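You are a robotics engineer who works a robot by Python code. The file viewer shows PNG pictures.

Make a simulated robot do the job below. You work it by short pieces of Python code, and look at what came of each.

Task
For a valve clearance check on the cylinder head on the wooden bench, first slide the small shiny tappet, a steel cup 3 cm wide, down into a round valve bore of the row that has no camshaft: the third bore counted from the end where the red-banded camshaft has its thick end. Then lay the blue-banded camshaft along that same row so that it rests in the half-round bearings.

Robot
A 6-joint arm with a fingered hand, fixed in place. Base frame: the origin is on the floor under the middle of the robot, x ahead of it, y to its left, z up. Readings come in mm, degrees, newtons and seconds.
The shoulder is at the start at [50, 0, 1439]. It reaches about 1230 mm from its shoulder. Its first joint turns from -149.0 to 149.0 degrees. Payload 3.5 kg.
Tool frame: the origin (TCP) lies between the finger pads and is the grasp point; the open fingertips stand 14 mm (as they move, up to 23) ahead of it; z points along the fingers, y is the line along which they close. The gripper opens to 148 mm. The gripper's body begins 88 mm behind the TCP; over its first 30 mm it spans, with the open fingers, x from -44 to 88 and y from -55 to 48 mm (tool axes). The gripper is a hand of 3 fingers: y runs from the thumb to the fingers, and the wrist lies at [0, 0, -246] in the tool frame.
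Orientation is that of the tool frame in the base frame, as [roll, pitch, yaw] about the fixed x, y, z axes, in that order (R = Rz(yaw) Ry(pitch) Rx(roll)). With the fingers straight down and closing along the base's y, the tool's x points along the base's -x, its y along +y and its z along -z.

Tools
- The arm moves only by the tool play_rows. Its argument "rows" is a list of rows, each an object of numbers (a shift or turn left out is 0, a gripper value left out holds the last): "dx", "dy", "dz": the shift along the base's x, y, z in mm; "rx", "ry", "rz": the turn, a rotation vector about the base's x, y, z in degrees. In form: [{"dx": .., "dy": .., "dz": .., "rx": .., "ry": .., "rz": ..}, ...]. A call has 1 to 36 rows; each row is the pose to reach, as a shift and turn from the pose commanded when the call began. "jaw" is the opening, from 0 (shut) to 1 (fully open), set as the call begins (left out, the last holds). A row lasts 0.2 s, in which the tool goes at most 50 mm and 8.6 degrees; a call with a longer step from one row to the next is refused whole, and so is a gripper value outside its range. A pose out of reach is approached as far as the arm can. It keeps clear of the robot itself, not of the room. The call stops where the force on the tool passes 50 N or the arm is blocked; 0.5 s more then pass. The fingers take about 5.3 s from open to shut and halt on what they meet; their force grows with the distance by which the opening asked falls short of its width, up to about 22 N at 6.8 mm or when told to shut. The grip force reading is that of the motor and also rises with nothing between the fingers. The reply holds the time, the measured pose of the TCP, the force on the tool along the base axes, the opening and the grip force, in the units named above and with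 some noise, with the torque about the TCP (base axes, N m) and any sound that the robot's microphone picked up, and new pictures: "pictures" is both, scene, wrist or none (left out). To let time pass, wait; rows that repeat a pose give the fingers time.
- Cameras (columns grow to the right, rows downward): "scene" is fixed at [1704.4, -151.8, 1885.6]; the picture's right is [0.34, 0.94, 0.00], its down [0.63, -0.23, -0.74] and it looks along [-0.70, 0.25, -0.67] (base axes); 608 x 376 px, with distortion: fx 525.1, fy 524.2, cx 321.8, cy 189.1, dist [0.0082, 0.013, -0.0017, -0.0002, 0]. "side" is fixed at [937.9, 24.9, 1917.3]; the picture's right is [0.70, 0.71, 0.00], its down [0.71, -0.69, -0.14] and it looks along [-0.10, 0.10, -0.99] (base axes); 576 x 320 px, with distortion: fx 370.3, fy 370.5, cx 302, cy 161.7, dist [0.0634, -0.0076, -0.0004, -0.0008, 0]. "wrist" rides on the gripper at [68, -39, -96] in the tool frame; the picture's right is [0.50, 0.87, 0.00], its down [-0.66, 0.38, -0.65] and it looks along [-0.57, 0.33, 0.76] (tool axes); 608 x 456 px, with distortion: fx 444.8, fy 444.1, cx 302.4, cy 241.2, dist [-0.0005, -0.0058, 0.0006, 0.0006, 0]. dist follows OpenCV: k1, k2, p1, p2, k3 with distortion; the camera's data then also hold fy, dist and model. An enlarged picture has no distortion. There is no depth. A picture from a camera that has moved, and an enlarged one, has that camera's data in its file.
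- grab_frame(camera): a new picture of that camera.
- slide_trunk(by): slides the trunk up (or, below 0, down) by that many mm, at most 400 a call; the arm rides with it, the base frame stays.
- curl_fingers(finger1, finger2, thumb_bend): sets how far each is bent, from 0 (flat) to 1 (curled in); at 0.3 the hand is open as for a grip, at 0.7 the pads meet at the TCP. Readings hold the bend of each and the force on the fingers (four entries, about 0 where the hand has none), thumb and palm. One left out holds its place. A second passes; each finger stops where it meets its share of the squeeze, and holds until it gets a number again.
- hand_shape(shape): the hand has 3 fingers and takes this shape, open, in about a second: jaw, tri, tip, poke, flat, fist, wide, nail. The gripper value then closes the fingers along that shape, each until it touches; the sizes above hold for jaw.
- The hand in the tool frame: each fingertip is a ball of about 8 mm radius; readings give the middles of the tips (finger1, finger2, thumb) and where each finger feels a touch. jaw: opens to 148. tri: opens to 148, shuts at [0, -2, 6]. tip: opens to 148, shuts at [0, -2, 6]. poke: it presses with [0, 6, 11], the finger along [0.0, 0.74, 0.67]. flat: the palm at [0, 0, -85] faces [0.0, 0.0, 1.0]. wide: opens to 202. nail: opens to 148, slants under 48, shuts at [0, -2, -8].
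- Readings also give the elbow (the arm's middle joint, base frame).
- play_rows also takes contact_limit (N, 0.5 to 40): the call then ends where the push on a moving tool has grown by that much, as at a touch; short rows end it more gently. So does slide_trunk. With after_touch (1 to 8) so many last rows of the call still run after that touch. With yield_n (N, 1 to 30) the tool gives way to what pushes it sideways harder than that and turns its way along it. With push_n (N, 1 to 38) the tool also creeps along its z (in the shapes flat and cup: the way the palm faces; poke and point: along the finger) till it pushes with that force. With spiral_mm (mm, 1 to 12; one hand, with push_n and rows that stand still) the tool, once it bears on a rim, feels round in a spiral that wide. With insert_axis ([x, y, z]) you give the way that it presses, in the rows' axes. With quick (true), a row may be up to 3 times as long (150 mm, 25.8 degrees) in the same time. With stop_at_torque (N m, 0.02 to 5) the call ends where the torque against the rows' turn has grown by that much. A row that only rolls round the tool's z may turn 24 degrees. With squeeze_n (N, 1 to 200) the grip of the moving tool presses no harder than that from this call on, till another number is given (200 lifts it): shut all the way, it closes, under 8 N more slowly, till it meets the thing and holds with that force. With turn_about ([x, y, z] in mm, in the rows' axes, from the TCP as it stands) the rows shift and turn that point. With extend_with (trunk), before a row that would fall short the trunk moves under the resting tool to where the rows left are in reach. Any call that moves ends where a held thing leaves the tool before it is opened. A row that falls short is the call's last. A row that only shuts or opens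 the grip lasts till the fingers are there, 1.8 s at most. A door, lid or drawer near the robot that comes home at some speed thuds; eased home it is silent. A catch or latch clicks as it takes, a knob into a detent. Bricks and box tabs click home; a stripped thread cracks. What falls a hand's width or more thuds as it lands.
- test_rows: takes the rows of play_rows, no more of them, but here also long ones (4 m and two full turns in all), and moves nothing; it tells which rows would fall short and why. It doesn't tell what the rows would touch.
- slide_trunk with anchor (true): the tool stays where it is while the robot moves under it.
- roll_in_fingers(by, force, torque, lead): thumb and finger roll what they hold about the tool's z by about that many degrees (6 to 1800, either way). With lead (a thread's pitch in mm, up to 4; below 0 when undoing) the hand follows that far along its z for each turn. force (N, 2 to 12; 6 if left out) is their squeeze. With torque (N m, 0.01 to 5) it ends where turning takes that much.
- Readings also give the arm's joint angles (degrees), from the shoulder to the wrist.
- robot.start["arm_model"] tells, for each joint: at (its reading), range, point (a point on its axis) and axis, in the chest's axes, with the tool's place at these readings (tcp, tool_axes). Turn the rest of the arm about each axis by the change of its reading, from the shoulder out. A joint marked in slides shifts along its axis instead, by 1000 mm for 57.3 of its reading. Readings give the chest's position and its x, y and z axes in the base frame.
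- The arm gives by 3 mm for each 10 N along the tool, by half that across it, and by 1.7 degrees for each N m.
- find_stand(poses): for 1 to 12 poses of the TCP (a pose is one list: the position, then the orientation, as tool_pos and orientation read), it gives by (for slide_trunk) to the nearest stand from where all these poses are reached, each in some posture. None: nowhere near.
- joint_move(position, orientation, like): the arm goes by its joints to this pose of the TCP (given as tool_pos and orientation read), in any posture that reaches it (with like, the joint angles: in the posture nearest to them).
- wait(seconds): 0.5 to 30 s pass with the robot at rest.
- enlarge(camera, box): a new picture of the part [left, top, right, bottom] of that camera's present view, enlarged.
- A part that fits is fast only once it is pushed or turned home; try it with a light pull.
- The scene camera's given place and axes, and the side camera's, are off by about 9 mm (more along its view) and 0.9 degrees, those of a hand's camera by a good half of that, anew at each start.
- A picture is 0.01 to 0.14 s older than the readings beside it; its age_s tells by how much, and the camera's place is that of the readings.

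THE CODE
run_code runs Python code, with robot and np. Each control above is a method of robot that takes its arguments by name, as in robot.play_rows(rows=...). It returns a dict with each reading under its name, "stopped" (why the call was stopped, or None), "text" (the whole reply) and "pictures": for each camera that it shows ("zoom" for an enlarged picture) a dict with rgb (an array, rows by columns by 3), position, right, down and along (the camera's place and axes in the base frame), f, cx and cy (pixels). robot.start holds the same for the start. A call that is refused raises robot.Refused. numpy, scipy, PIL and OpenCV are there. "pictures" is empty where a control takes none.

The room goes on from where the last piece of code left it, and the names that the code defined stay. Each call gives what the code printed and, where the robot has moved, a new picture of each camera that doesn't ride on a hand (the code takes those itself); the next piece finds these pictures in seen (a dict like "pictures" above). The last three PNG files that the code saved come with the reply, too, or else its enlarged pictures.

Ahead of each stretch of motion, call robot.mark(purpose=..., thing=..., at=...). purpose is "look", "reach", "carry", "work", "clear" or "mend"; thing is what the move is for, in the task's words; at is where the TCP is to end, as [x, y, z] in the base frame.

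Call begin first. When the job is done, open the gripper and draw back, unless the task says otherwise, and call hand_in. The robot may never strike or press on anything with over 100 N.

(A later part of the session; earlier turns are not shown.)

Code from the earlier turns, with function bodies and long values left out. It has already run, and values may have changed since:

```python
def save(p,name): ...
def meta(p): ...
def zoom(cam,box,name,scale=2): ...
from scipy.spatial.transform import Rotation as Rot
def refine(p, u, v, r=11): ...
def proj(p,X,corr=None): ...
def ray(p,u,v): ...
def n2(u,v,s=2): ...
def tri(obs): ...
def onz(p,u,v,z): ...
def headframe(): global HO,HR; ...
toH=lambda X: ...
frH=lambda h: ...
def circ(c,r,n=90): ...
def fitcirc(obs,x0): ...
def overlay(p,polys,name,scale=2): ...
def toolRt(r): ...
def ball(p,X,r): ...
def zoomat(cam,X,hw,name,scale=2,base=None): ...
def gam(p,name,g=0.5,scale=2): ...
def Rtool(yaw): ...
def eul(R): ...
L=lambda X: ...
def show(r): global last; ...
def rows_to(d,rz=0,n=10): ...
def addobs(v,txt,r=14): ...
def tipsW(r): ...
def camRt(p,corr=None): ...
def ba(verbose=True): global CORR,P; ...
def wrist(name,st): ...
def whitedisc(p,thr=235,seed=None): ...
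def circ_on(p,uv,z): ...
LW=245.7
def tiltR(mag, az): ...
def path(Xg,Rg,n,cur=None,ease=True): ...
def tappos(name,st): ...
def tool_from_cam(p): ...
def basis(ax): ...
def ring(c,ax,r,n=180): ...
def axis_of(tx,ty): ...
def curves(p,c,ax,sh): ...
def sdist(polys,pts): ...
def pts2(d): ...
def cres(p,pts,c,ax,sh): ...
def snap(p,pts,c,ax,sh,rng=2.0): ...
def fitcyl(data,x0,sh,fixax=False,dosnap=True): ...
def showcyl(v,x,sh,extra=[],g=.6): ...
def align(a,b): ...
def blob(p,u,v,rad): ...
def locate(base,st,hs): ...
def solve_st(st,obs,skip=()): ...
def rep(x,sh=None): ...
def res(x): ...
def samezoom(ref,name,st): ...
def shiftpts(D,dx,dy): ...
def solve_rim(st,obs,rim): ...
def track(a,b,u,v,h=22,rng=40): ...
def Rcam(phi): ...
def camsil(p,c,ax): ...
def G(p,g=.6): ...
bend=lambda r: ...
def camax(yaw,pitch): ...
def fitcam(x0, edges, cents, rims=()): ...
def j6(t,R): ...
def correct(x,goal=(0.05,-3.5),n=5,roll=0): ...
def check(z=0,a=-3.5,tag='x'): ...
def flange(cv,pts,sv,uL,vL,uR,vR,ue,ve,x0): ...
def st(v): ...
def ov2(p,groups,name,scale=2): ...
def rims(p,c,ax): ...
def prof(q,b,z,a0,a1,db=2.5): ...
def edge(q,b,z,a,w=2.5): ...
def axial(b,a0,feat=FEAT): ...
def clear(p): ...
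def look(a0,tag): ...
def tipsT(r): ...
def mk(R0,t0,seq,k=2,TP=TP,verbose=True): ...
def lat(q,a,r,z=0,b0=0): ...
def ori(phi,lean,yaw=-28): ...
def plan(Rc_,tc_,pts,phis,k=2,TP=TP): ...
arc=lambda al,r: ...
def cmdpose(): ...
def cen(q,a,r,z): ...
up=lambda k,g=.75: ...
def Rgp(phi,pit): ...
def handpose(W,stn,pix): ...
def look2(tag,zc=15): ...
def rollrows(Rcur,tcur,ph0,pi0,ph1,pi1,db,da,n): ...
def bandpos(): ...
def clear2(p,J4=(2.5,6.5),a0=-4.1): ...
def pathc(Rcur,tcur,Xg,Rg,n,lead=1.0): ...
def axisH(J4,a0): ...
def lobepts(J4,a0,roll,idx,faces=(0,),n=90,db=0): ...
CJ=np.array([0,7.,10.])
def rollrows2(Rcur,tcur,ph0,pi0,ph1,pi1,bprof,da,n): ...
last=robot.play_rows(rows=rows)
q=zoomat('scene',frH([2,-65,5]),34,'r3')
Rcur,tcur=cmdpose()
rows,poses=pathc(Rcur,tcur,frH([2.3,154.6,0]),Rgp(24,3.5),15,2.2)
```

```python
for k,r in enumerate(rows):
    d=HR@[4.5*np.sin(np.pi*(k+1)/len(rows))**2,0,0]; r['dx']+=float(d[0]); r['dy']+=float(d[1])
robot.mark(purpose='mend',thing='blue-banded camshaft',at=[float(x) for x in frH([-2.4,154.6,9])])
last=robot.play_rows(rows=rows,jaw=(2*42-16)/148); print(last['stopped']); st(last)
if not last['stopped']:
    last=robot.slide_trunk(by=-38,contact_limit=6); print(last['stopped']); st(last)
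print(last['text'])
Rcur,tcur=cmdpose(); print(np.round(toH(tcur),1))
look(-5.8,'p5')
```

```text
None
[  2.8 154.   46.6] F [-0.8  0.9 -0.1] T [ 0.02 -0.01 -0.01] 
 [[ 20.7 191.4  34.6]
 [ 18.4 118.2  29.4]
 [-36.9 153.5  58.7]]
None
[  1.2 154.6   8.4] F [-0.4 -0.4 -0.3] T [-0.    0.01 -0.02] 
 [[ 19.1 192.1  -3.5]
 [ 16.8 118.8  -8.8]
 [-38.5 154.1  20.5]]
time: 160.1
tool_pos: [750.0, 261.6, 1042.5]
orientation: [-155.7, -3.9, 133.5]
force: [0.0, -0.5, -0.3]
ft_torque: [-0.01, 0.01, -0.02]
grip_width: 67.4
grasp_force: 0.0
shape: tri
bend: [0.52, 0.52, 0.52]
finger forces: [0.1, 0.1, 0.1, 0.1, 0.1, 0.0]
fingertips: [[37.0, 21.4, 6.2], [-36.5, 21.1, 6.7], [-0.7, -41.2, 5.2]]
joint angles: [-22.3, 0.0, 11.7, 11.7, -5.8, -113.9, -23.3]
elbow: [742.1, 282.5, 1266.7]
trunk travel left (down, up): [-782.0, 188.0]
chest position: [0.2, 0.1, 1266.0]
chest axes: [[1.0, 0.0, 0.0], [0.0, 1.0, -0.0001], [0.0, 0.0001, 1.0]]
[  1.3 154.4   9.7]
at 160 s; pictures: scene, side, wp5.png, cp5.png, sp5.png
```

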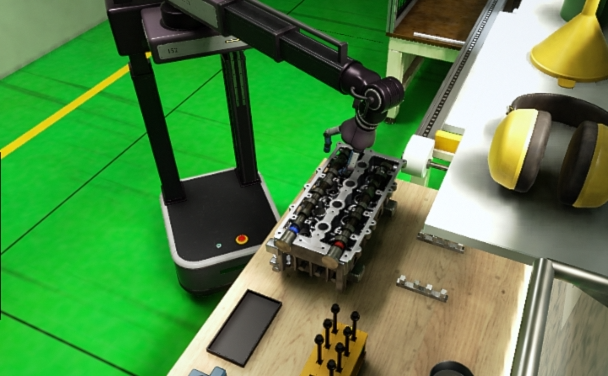

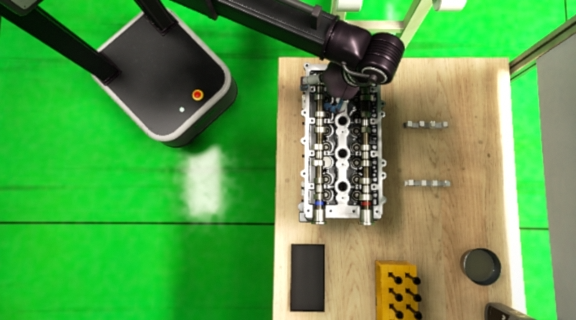

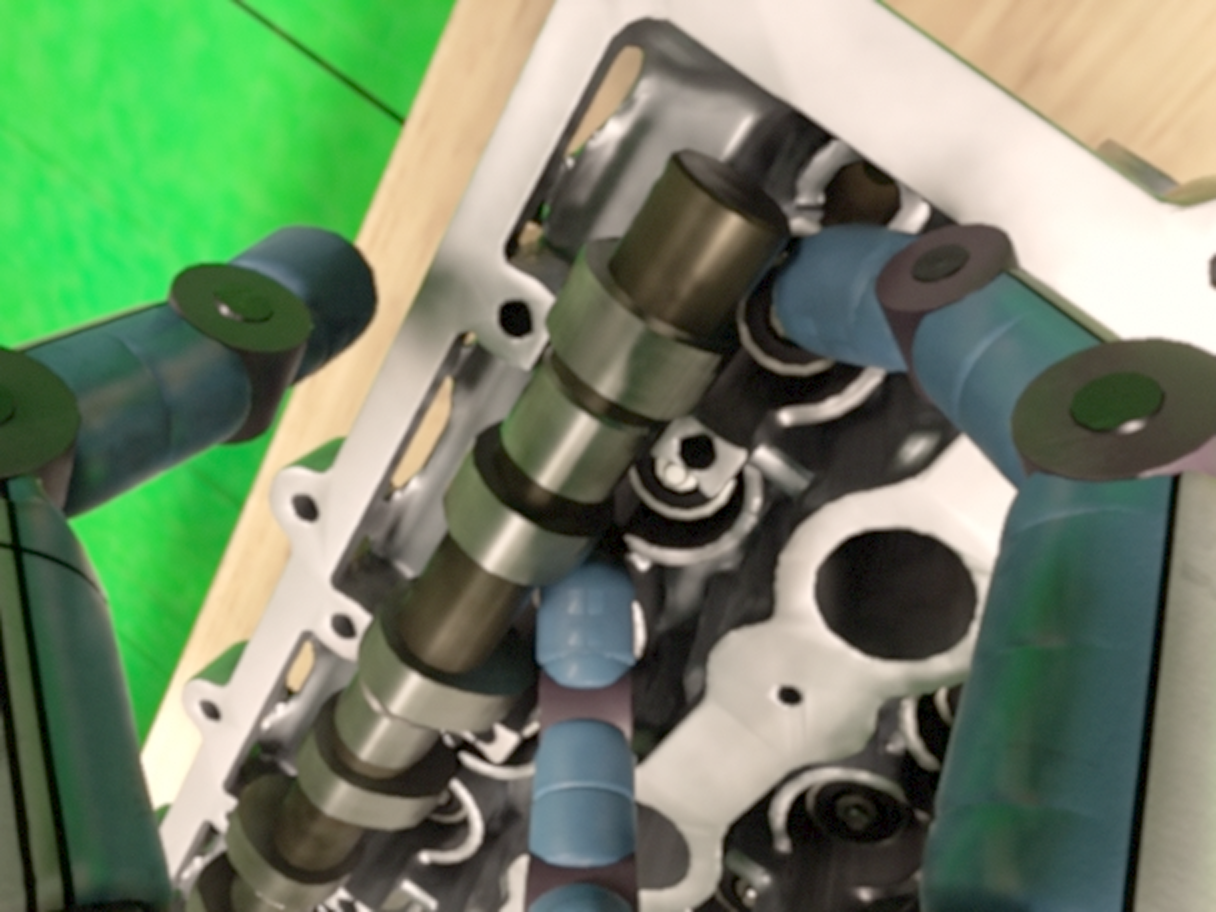

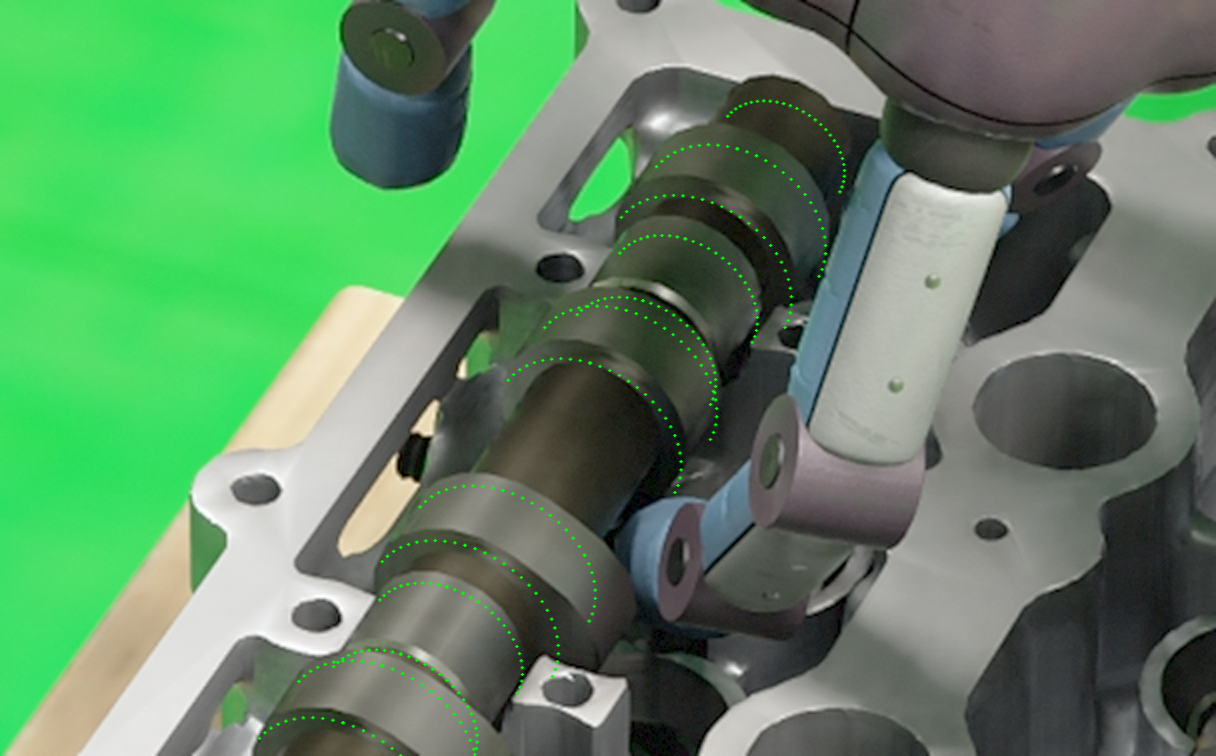

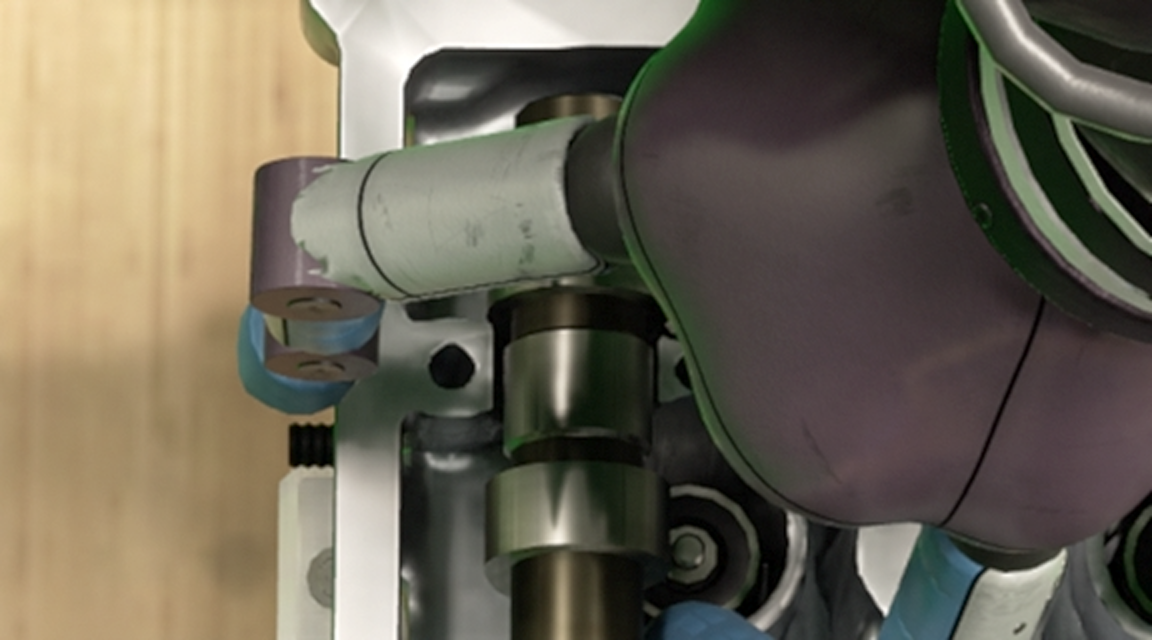

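```python
last=robot.play_rows(rows=rows_to(HR@[-4.2,0,0],0,3)); print(last['stopped'],last['finger forces'],last['fingertips'],last.get('touch')); st(last)
last=robot.curl_fingers(finger1=bend(33),finger2=bend(33),thumb_bend=0.75); print(last['stopped'],last['finger forces'],last['fingertips'],last.get('touch'),last['bend']); st(last)
look(-5.8,'p6')
```

```text
None [0.2, 0.1, 0.0, 0.0, 0.1, 0.1] [[37.0, 21.4, 6.2], [-36.5, 21.1, 6.7], [-0.7, -41.2, 5.2]] None
[ -1.6 153.4   9.6] F [-0.4  0.8 -1.1] T [ 0.    0.   -0.01] 
 [[ 16.4 190.9  -2.3]
 [ 14.  117.6  -7.6]
 [-41.3 152.9  21.7]]
None [5.6, 5.8, 0.0, 0.0, 14.7, 0.0] [[31.4, 20.8, 6.4], [-30.3, 20.7, 6.3], [0.4, -10.1, 6.2]] [[29.2, 16.7, 6.6], [-27.7, 16.7, 6.0], [-1.2, -7.9, 9.9]] [0.54, 0.54, 0.69]
[ -2.5 153.2  10.6] F [ 1.4 -0.3  0.5] T [-0.    0.1  -0.03] 
 [[ 14.6 185.   -1.7]
 [ 12.9 123.4  -5.7]
 [-14.3 154.    9.2]]
at 163 s; pictures: scene, side, wp6.png, cp6.png, sp6.png
```

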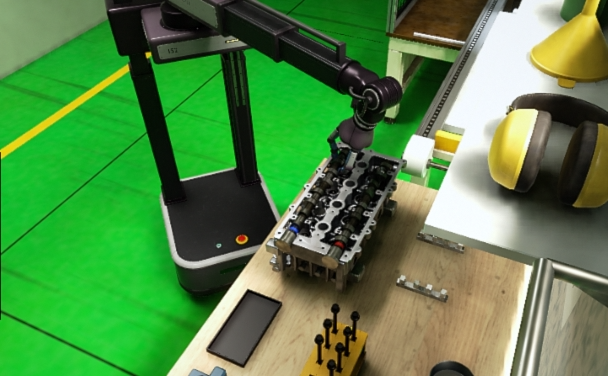

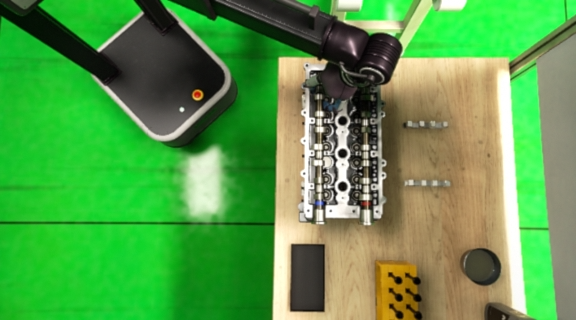

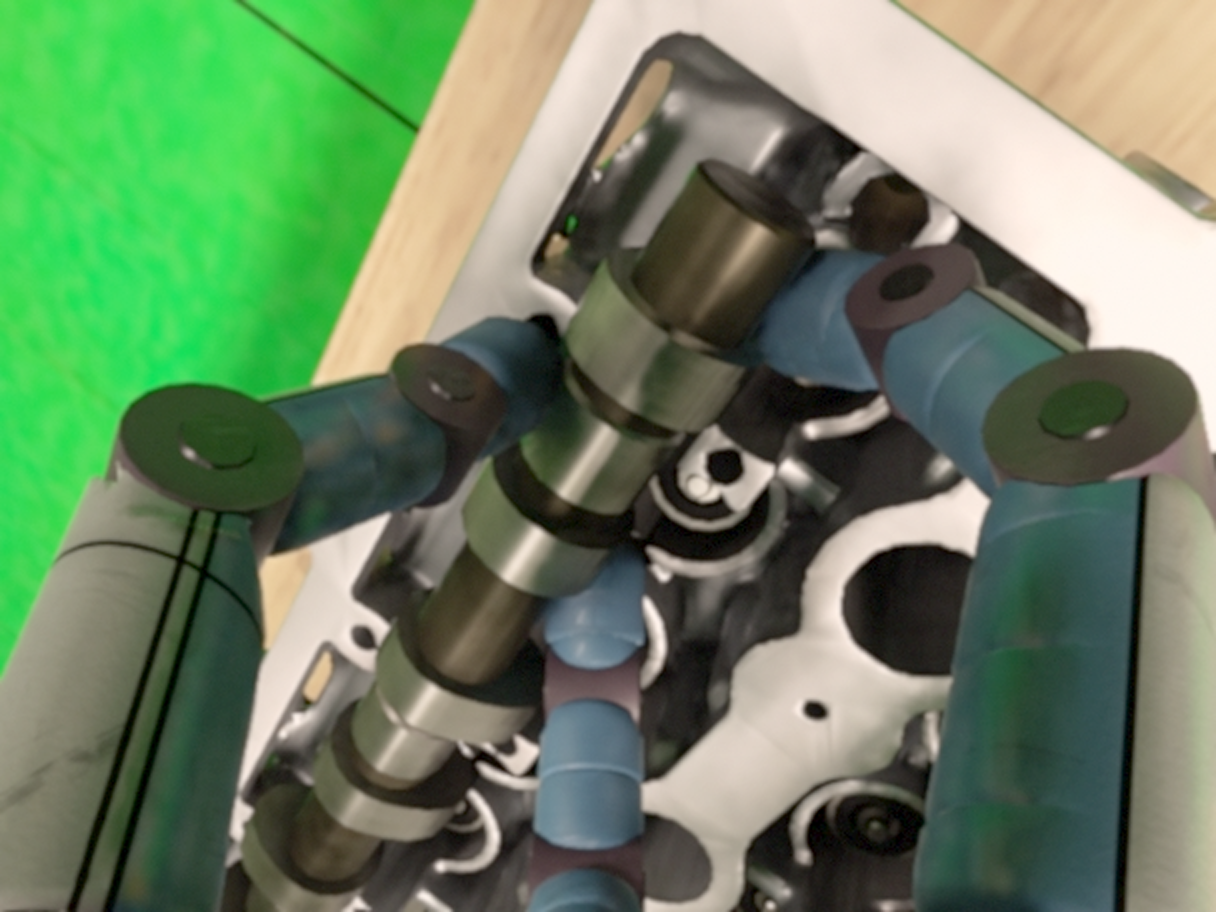

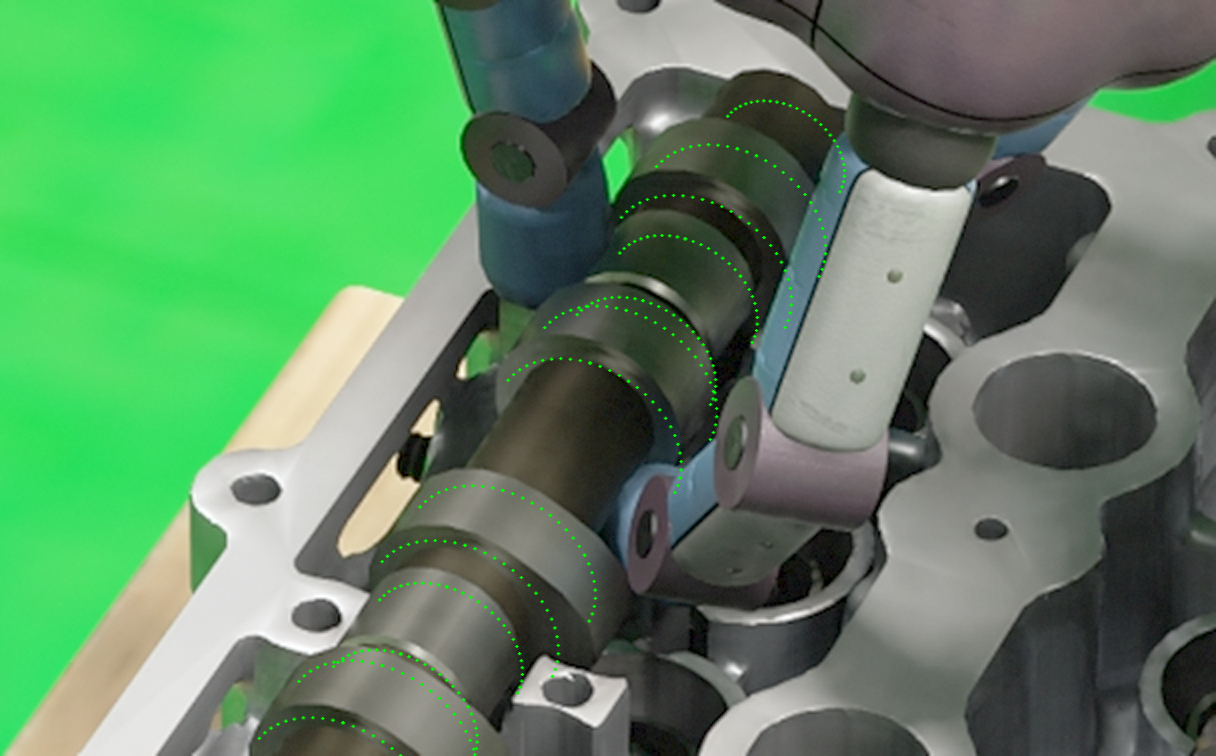

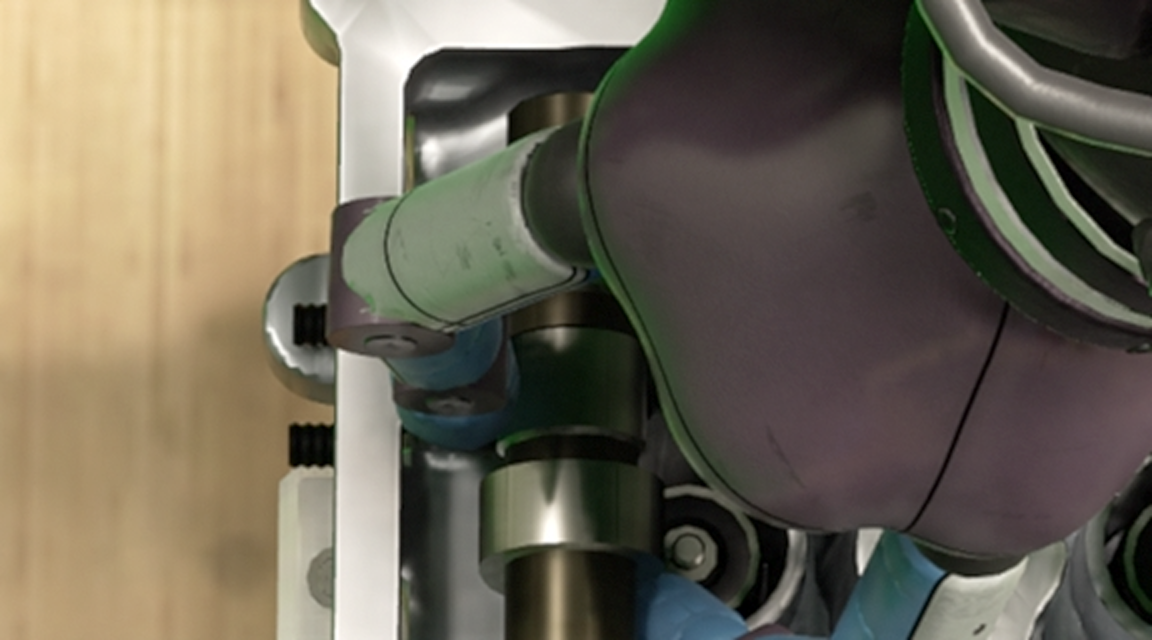

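```python
def rep(): print(last['stopped'],last['finger forces'],last['fingertips'],last.get('touch'),last['bend'],last['orientation']); st(last)
robot.mark(purpose='mend',thing='blue-banded camshaft',at=[float(x) for x in frH([-2.4,154.6,25])])
last=robot.slide_trunk(by=16,contact_limit=20); rep()
look(-5.8,'p7'); print(bandpos())
```

```text
None [10.0, 11.2, 0.0, 0.0, 15.7, 0.0] [[31.2, 18.6, 6.3], [-31.3, 20.0, 6.4], [-0.7, -10.7, 8.2]] [[28.8, 14.5, 6.5], [-30.3, 16.4, 7.1], [0.2, -6.0, 6.4]] [0.55, 0.54, 0.69] [-155.5, -4.2, 133.5]
[ -0.3 153.5  26.7] F [ 0.1 -0.7 -5. ] T [ 0.16  0.02 -0.01] 
 [[ 14.8 185.2  15.6]
 [ 14.4 122.9  10.3]
 [-13.5 153.4  23.6]]
[ 0.97 -0.71]
at 164 s; pictures: scene, side, wp7.png, cp7.png, sp7.png
```

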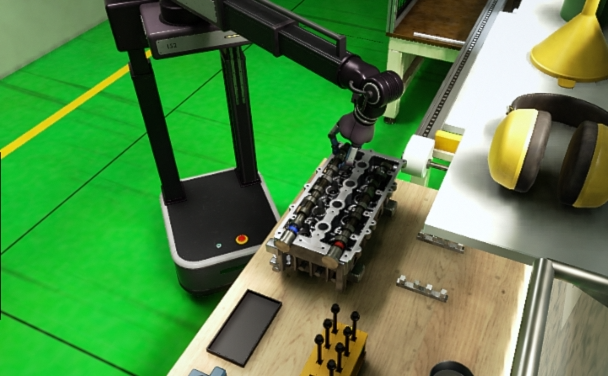

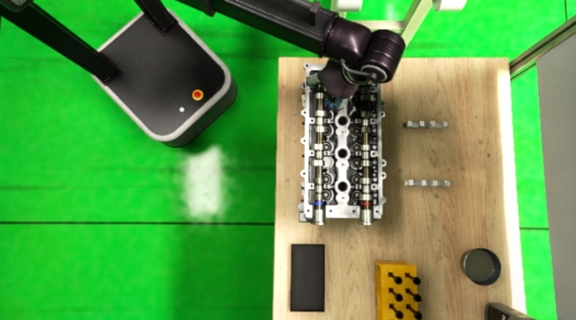

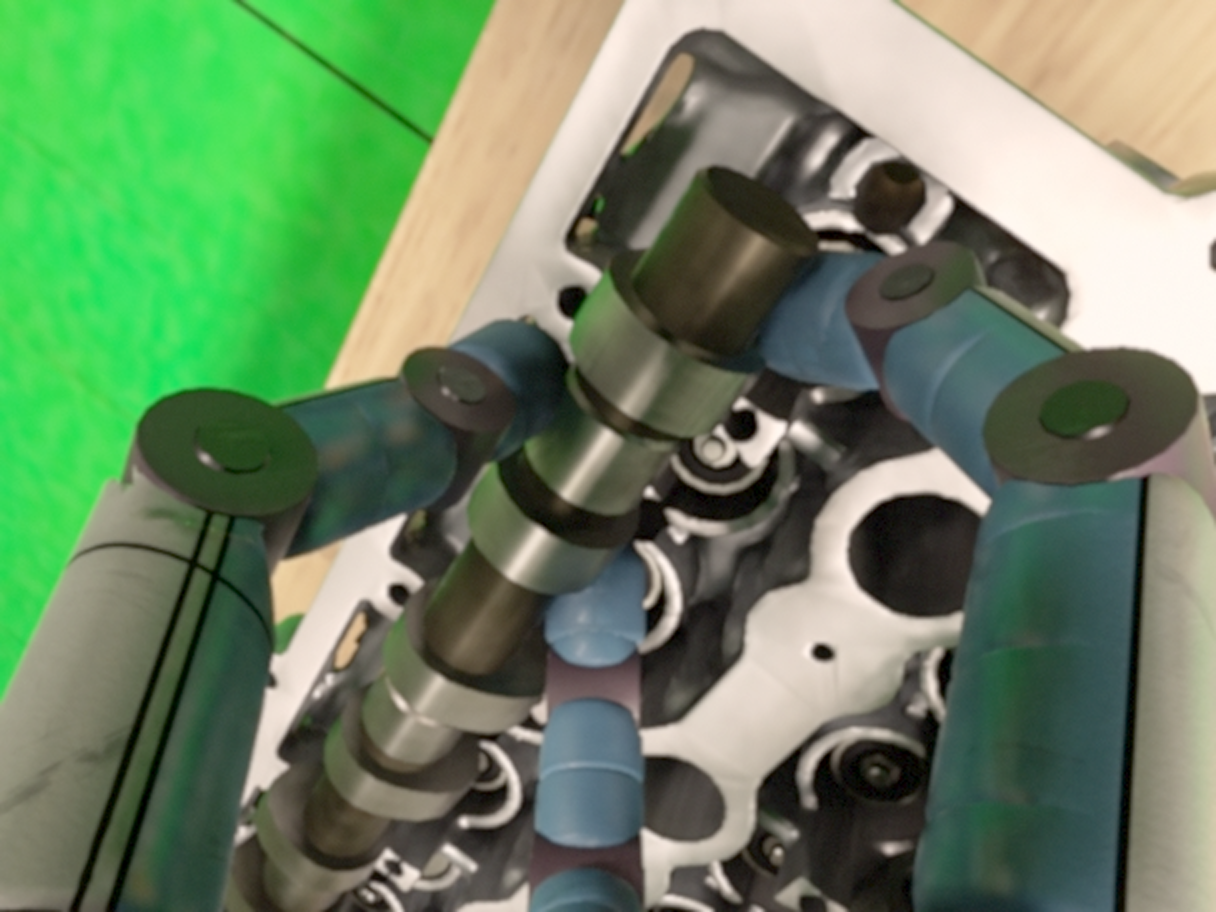

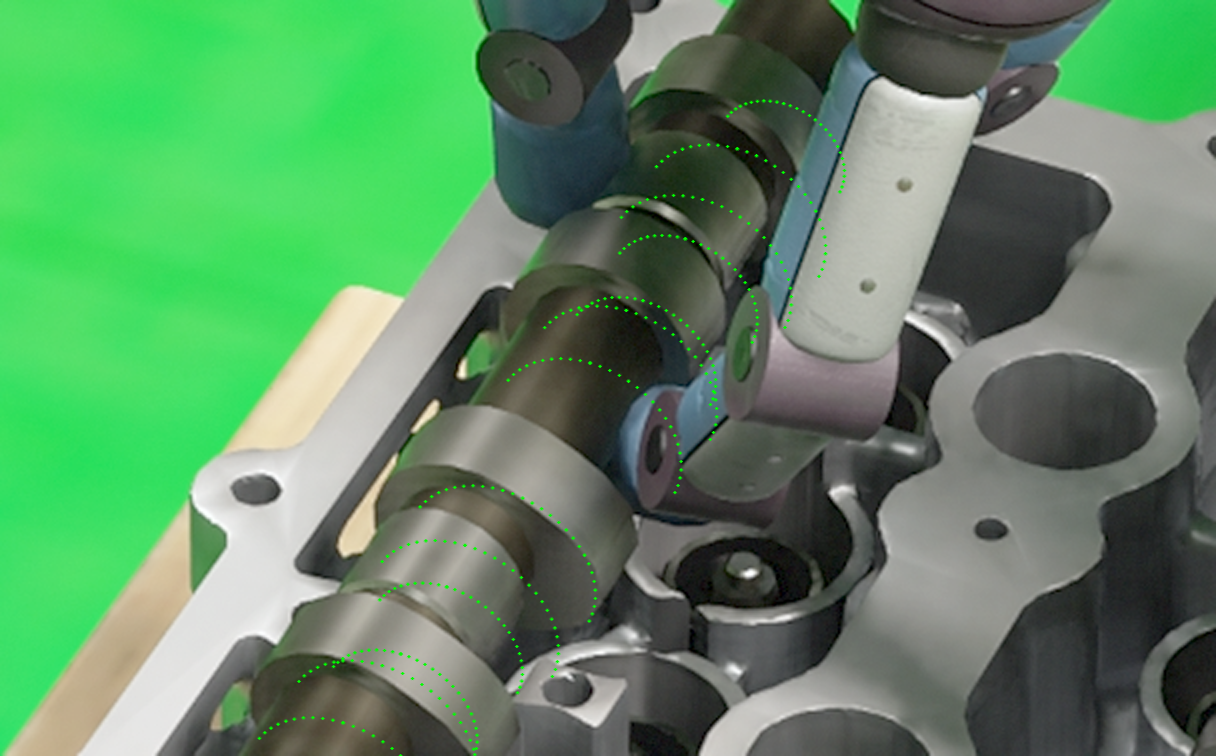

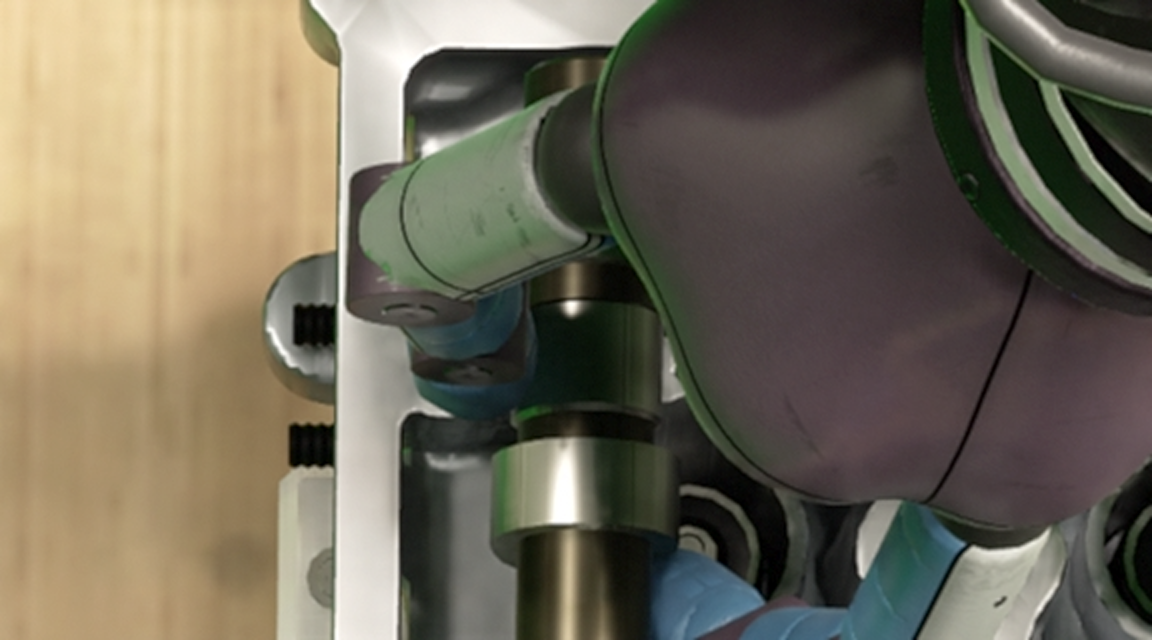

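```python
CJ=np.array([0,4.9,6.])
tilt=lambda z:np.degrees(np.arcsin((z+.8)/310))
def rollrel(dphi,bias,db,da,n,show=True):
    Rc=toolRt(last)[0]; tc=cmdpose()[1]; c0=tc+Rc@CJ; z0=toH(c0)[2]; wz=tc[2]-LW*Rc[2,2]; t0=np.radians(tilt(z0)); ax=HR@[0,np.cos(t0),np.sin(t0)]; rows=[]
    for k in range(1,n+1):
        s=k/n; s=s*s*(3-2*s); z=z0
        for _ in range(8):
            Rk=Rot.from_rotvec(HR[:,0]*np.radians(tilt(z)-tilt(z0)+bias(s))).as_matrix()@Rot.from_rotvec(ax*np.radians(dphi*s)).as_matrix()@Rc
            X=c0+HR@[db(s),da(s),0]-Rk@CJ; X[2]=wz+LW*Rk[2,2]; z=toH(X+Rk@CJ)[2]
        d=X-tc; g=np.degrees(Rot.from_matrix(Rk@Rc.T).as_rotvec())
        rows.append(dict(dx=float(d[0]),dy=float(d[1]),dz=float(d[2]),rx=float(g[0]),ry=float(g[1]),rz=float(g[2])))
        if show: print(round(dphi*s),np.round(toH(X+Rk@CJ),1).tolist(),round(j6(X,Rk),1),end='; ')
    print(); tx=robot.test_rows(rows=rows)['text']; assert tx.startswith('every'),tx
    return rows
robot.mark(purpose='mend',thing='blue-banded camshaft',at=[float(x) for x in frH([-6,154,45])])
rows=rollrel(-5,lambda s:3.8*s,lambda s:0,lambda s:0,4)
last=robot.play_rows(rows=rows); rep()
if not last['stopped']:
    last=robot.slide_trunk(by=14,contact_limit=20); rep()
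rows=rollrel(-51,lambda s:np.interp(s,[0,.15,.7,1],[0,1.2,1.2,0]),lambda s:.5*s,lambda s:-1*s**3,15)
look(-5.8,'p8'); print(bandpos())
```

```text
-1 [0.9, 154.5, 17.1] -113.6; -2 [0.9, 154.5, 14.6] -112.4; -4 [0.9, 154.5, 12.5] -111.2; -5 [0.9, 154.5, 11.6] -110.6; 
None [10.2, 11.0, 0.0, 0.0, 16.0, 0.1] [[31.2, 18.6, 6.3], [-31.0, 18.0, 7.1], [0.1, -11.1, 6.8]] [[28.9, 15.0, 6.2], [-29.6, 15.6, 5.3], [0.2, -5.7, 6.4]] [0.55, 0.54, 0.69] [-160.7, -6.3, 133.6]
[ -2.  153.2  19.2] F [ 1.3 -1.3 -4.8] T [-0.16  0.03  0.01] 
 [[ 14.2 185.2  10.6]
 [ 11.9 123.5   3.2]
 [-14.8 153.9  16.5]]
None [10.0, 11.7, 0.1, 0.1, 16.0, 0.0] [[30.0, 19.0, 5.9], [-31.0, 18.0, 7.1], [0.1, -11.1, 6.8]] [[29.1, 13.7, 6.0], [-29.0, 15.3, 6.6], [0.3, -6.3, 6.7]] [0.55, 0.54, 0.69] [-160.7, -6.8, 133.5]
[ -3.1 153.   31.6] F [-0.6 -0.6 -5.5] T [0.06 0.01 0.03] 
 [[ 13.7 183.8  23.4]
 [ 10.8 123.4  15.4]
 [-15.8 153.8  28.9]]
-1 [-0.1, 154.3, 25.3] -109.7; -2 [-0.0, 154.3, 22.9] -108.0; -5 [-0.0, 154.3, 19.9] -105.4; -9 [0.0, 154.3, 16.7] -102.0; -13 [0.1, 154.3, 14.2] -98.0; -18 [0.1, 154.2, 13.3] -93.7; -23 [0.2, 154.2, 14.3] -89.4; -28 [0.2, 154.1, 17.5] -85.3; -33 [0.3, 154.0, 22.8] -81.6; -38 [0.3, 153.9, 29.6] -78.4; -42 [0.3, 153.7, 37.3] -75.6; -46 [0.4, 153.6, 45.1] -73.5; -49 [0.4, 153.4, 51.8] -72.0; -50 [0.4, 153.3, 56.6] -71.1; -51 [0.4, 153.3, 58.3] -70.8; 
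[ 1.1  -0.21]
at 168 s; pictures: scene, side, wp8.png, cp8.png, sp8.png
```

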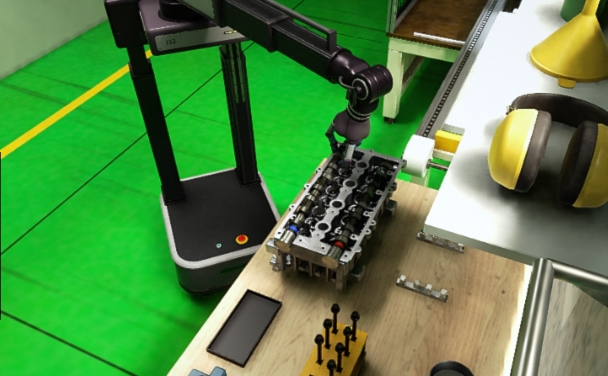

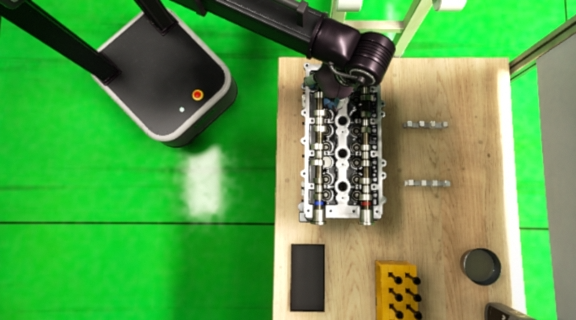

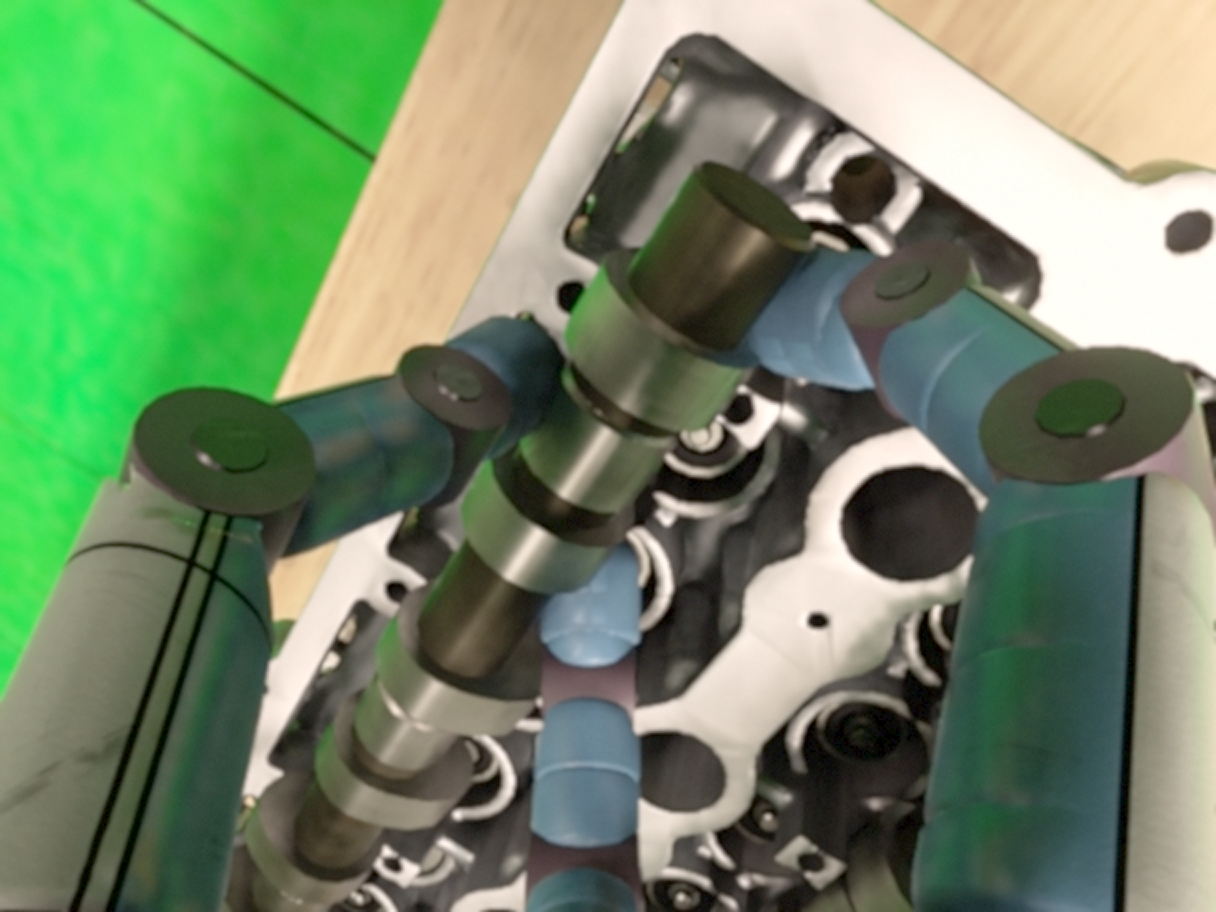

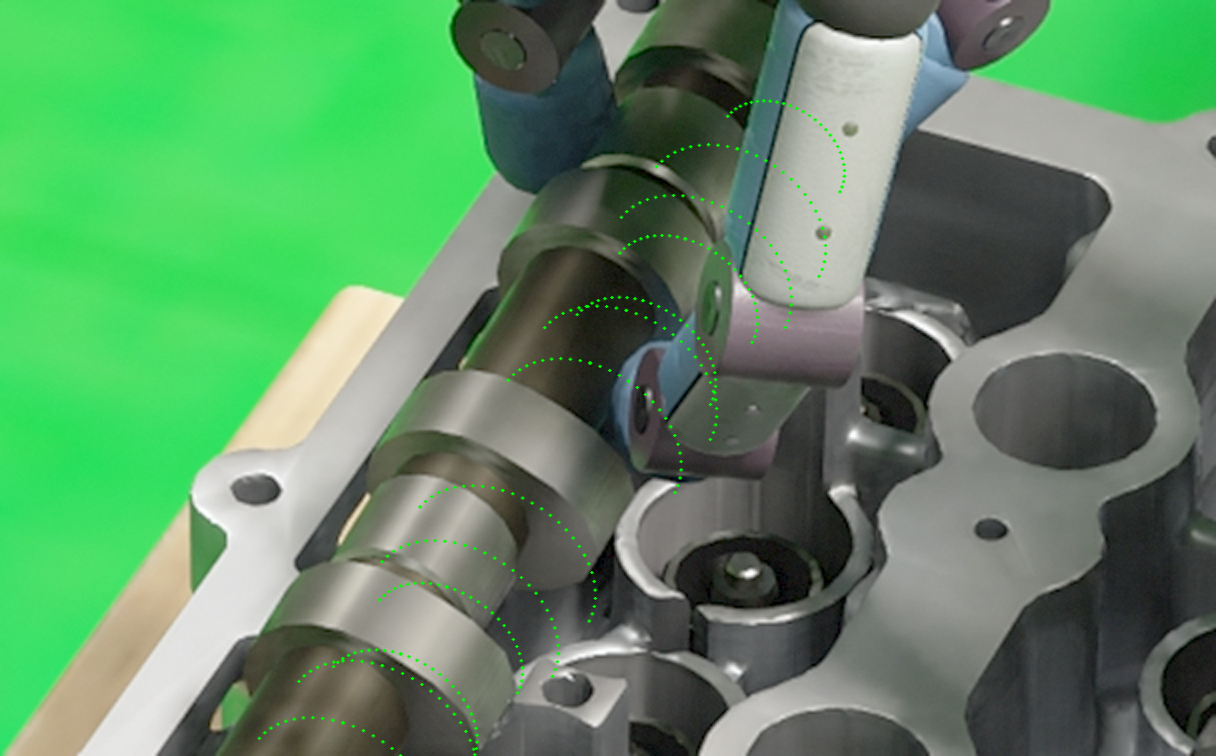

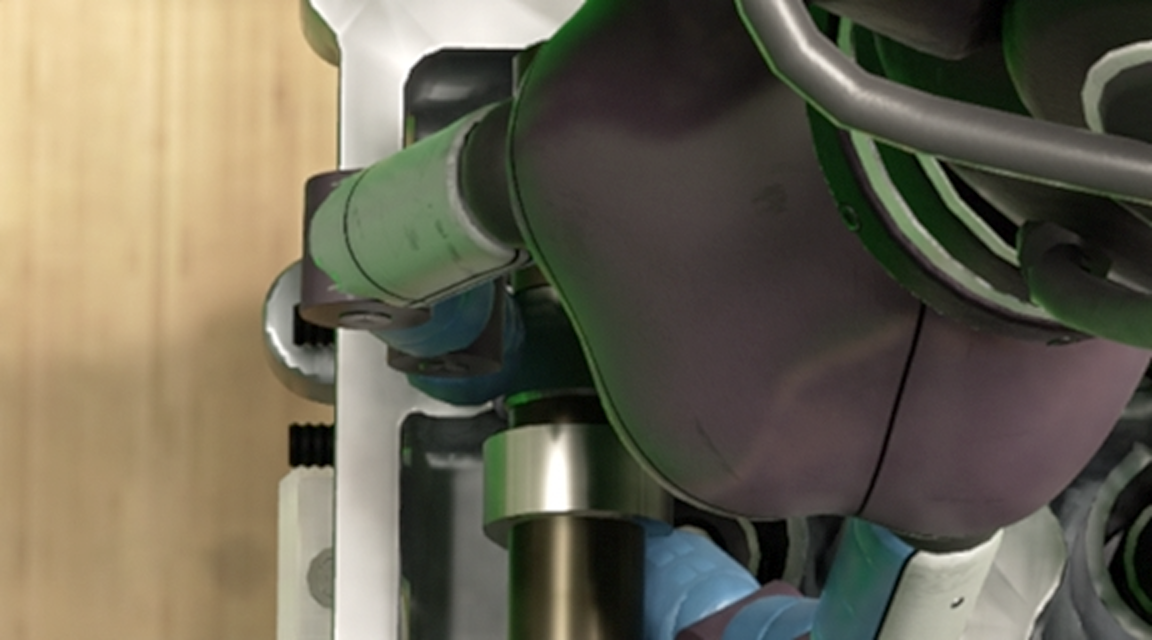

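```python
rows=rollrel(-48,lambda s:np.interp(s,[0,.2,.55,1],[0,.8,.8,-2.0]),lambda s:np.interp(s,[0,.4,1],[0,.7,-.5]),lambda s:-1.5*s**3,15)
robot.mark(purpose='mend',thing='blue-banded camshaft',at=[float(x) for x in frH([-8,153,21])])
last=robot.play_rows(rows=rows); rep(); print(bandpos())
if not last['stopped']:
    Rc,tc=cmdpose(); zc=toH(tc+toolRt(last)[0]@CJ)[2]; print('zc',zc)
    last=robot.slide_trunk(by=float(-(zc-18)),contact_limit=4); rep()
    Rc,tc=cmdpose(); print(toH(tc+toolRt(last)[0]@CJ))
print(bandpos()); look2('p9',15)
```

```text
-1 [-0.0, 154.3, 25.3] -109.8; -2 [0.0, 154.3, 23.0] -108.1; -5 [0.1, 154.3, 20.0] -105.5; -8 [0.2, 154.3, 16.9] -102.3; -12 [0.4, 154.3, 14.4] -98.5; -17 [0.6, 154.2, 13.1] -94.4; -22 [0.5, 154.2, 13.6] -90.3; -26 [0.3, 154.0, 16.0] -86.4; -31 [0.1, 153.9, 19.9] -82.4; -36 [-0.0, 153.7, 25.2] -79.0; -40 [-0.2, 153.5, 31.5] -76.0; -43 [-0.4, 153.2, 37.8] -73.7; -46 [-0.5, 153.0, 43.3] -72.1; -47 [-0.5, 152.8, 47.2] -71.1; -48 [-0.6, 152.8, 48.7] -70.7; 
None [9.4, 10.2, 0.0, 0.0, 17.6, 0.0] [[30.4, 17.4, 5.4], [-31.8, 17.6, 6.5], [0.1, -13.1, 8.2]] [[27.9, 13.7, 5.1], [-29.4, 12.2, 6.6], [0.0, -7.9, 7.2]] [0.56, 0.54, 0.69] [151.0, -9.6, 135.3]
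[ -9.5 149.8  51.7] F [ 0.5 -5.2 -6.5] T [0.13 0.01 0.1 ] 
 [[  8.2 179.2  60.4]
 [  9.3 118.   49.2]
 [-17.  152.1  38.4]]
[ 0.47 -2.14]
zc 48.824380211579864
the force on the tool changed by as much as was asked; the commanded pose is now the measured one [4.6, 8.6, 0.0, 0.0, 10.5, 0.0] [[31.2, 20.4, 6.1], [-31.5, 22.4, 6.1], [-0.4, -8.6, 6.3]] [[26.5, 16.5, 6.3], [-29.7, 17.9, 4.5], [-0.1, -4.4, 6.8]] [0.54, 0.54, 0.7] [150.9, -8.9, 135.5]
[ -7.6 153.5  23.8] F [ 1.   0.7 -5.3] T [-0.02 -0.01  0.23] 
 [[ 12.9 183.8  33.2]
 [ 15.3 121.7  24.4]
 [-12.  154.6  14.2]]
[ -1.09 153.63  22.27]
[ 2.49 -0.67]
at 174 s; pictures: scene, side, wp9.png, cp9.png, sp9.png
```

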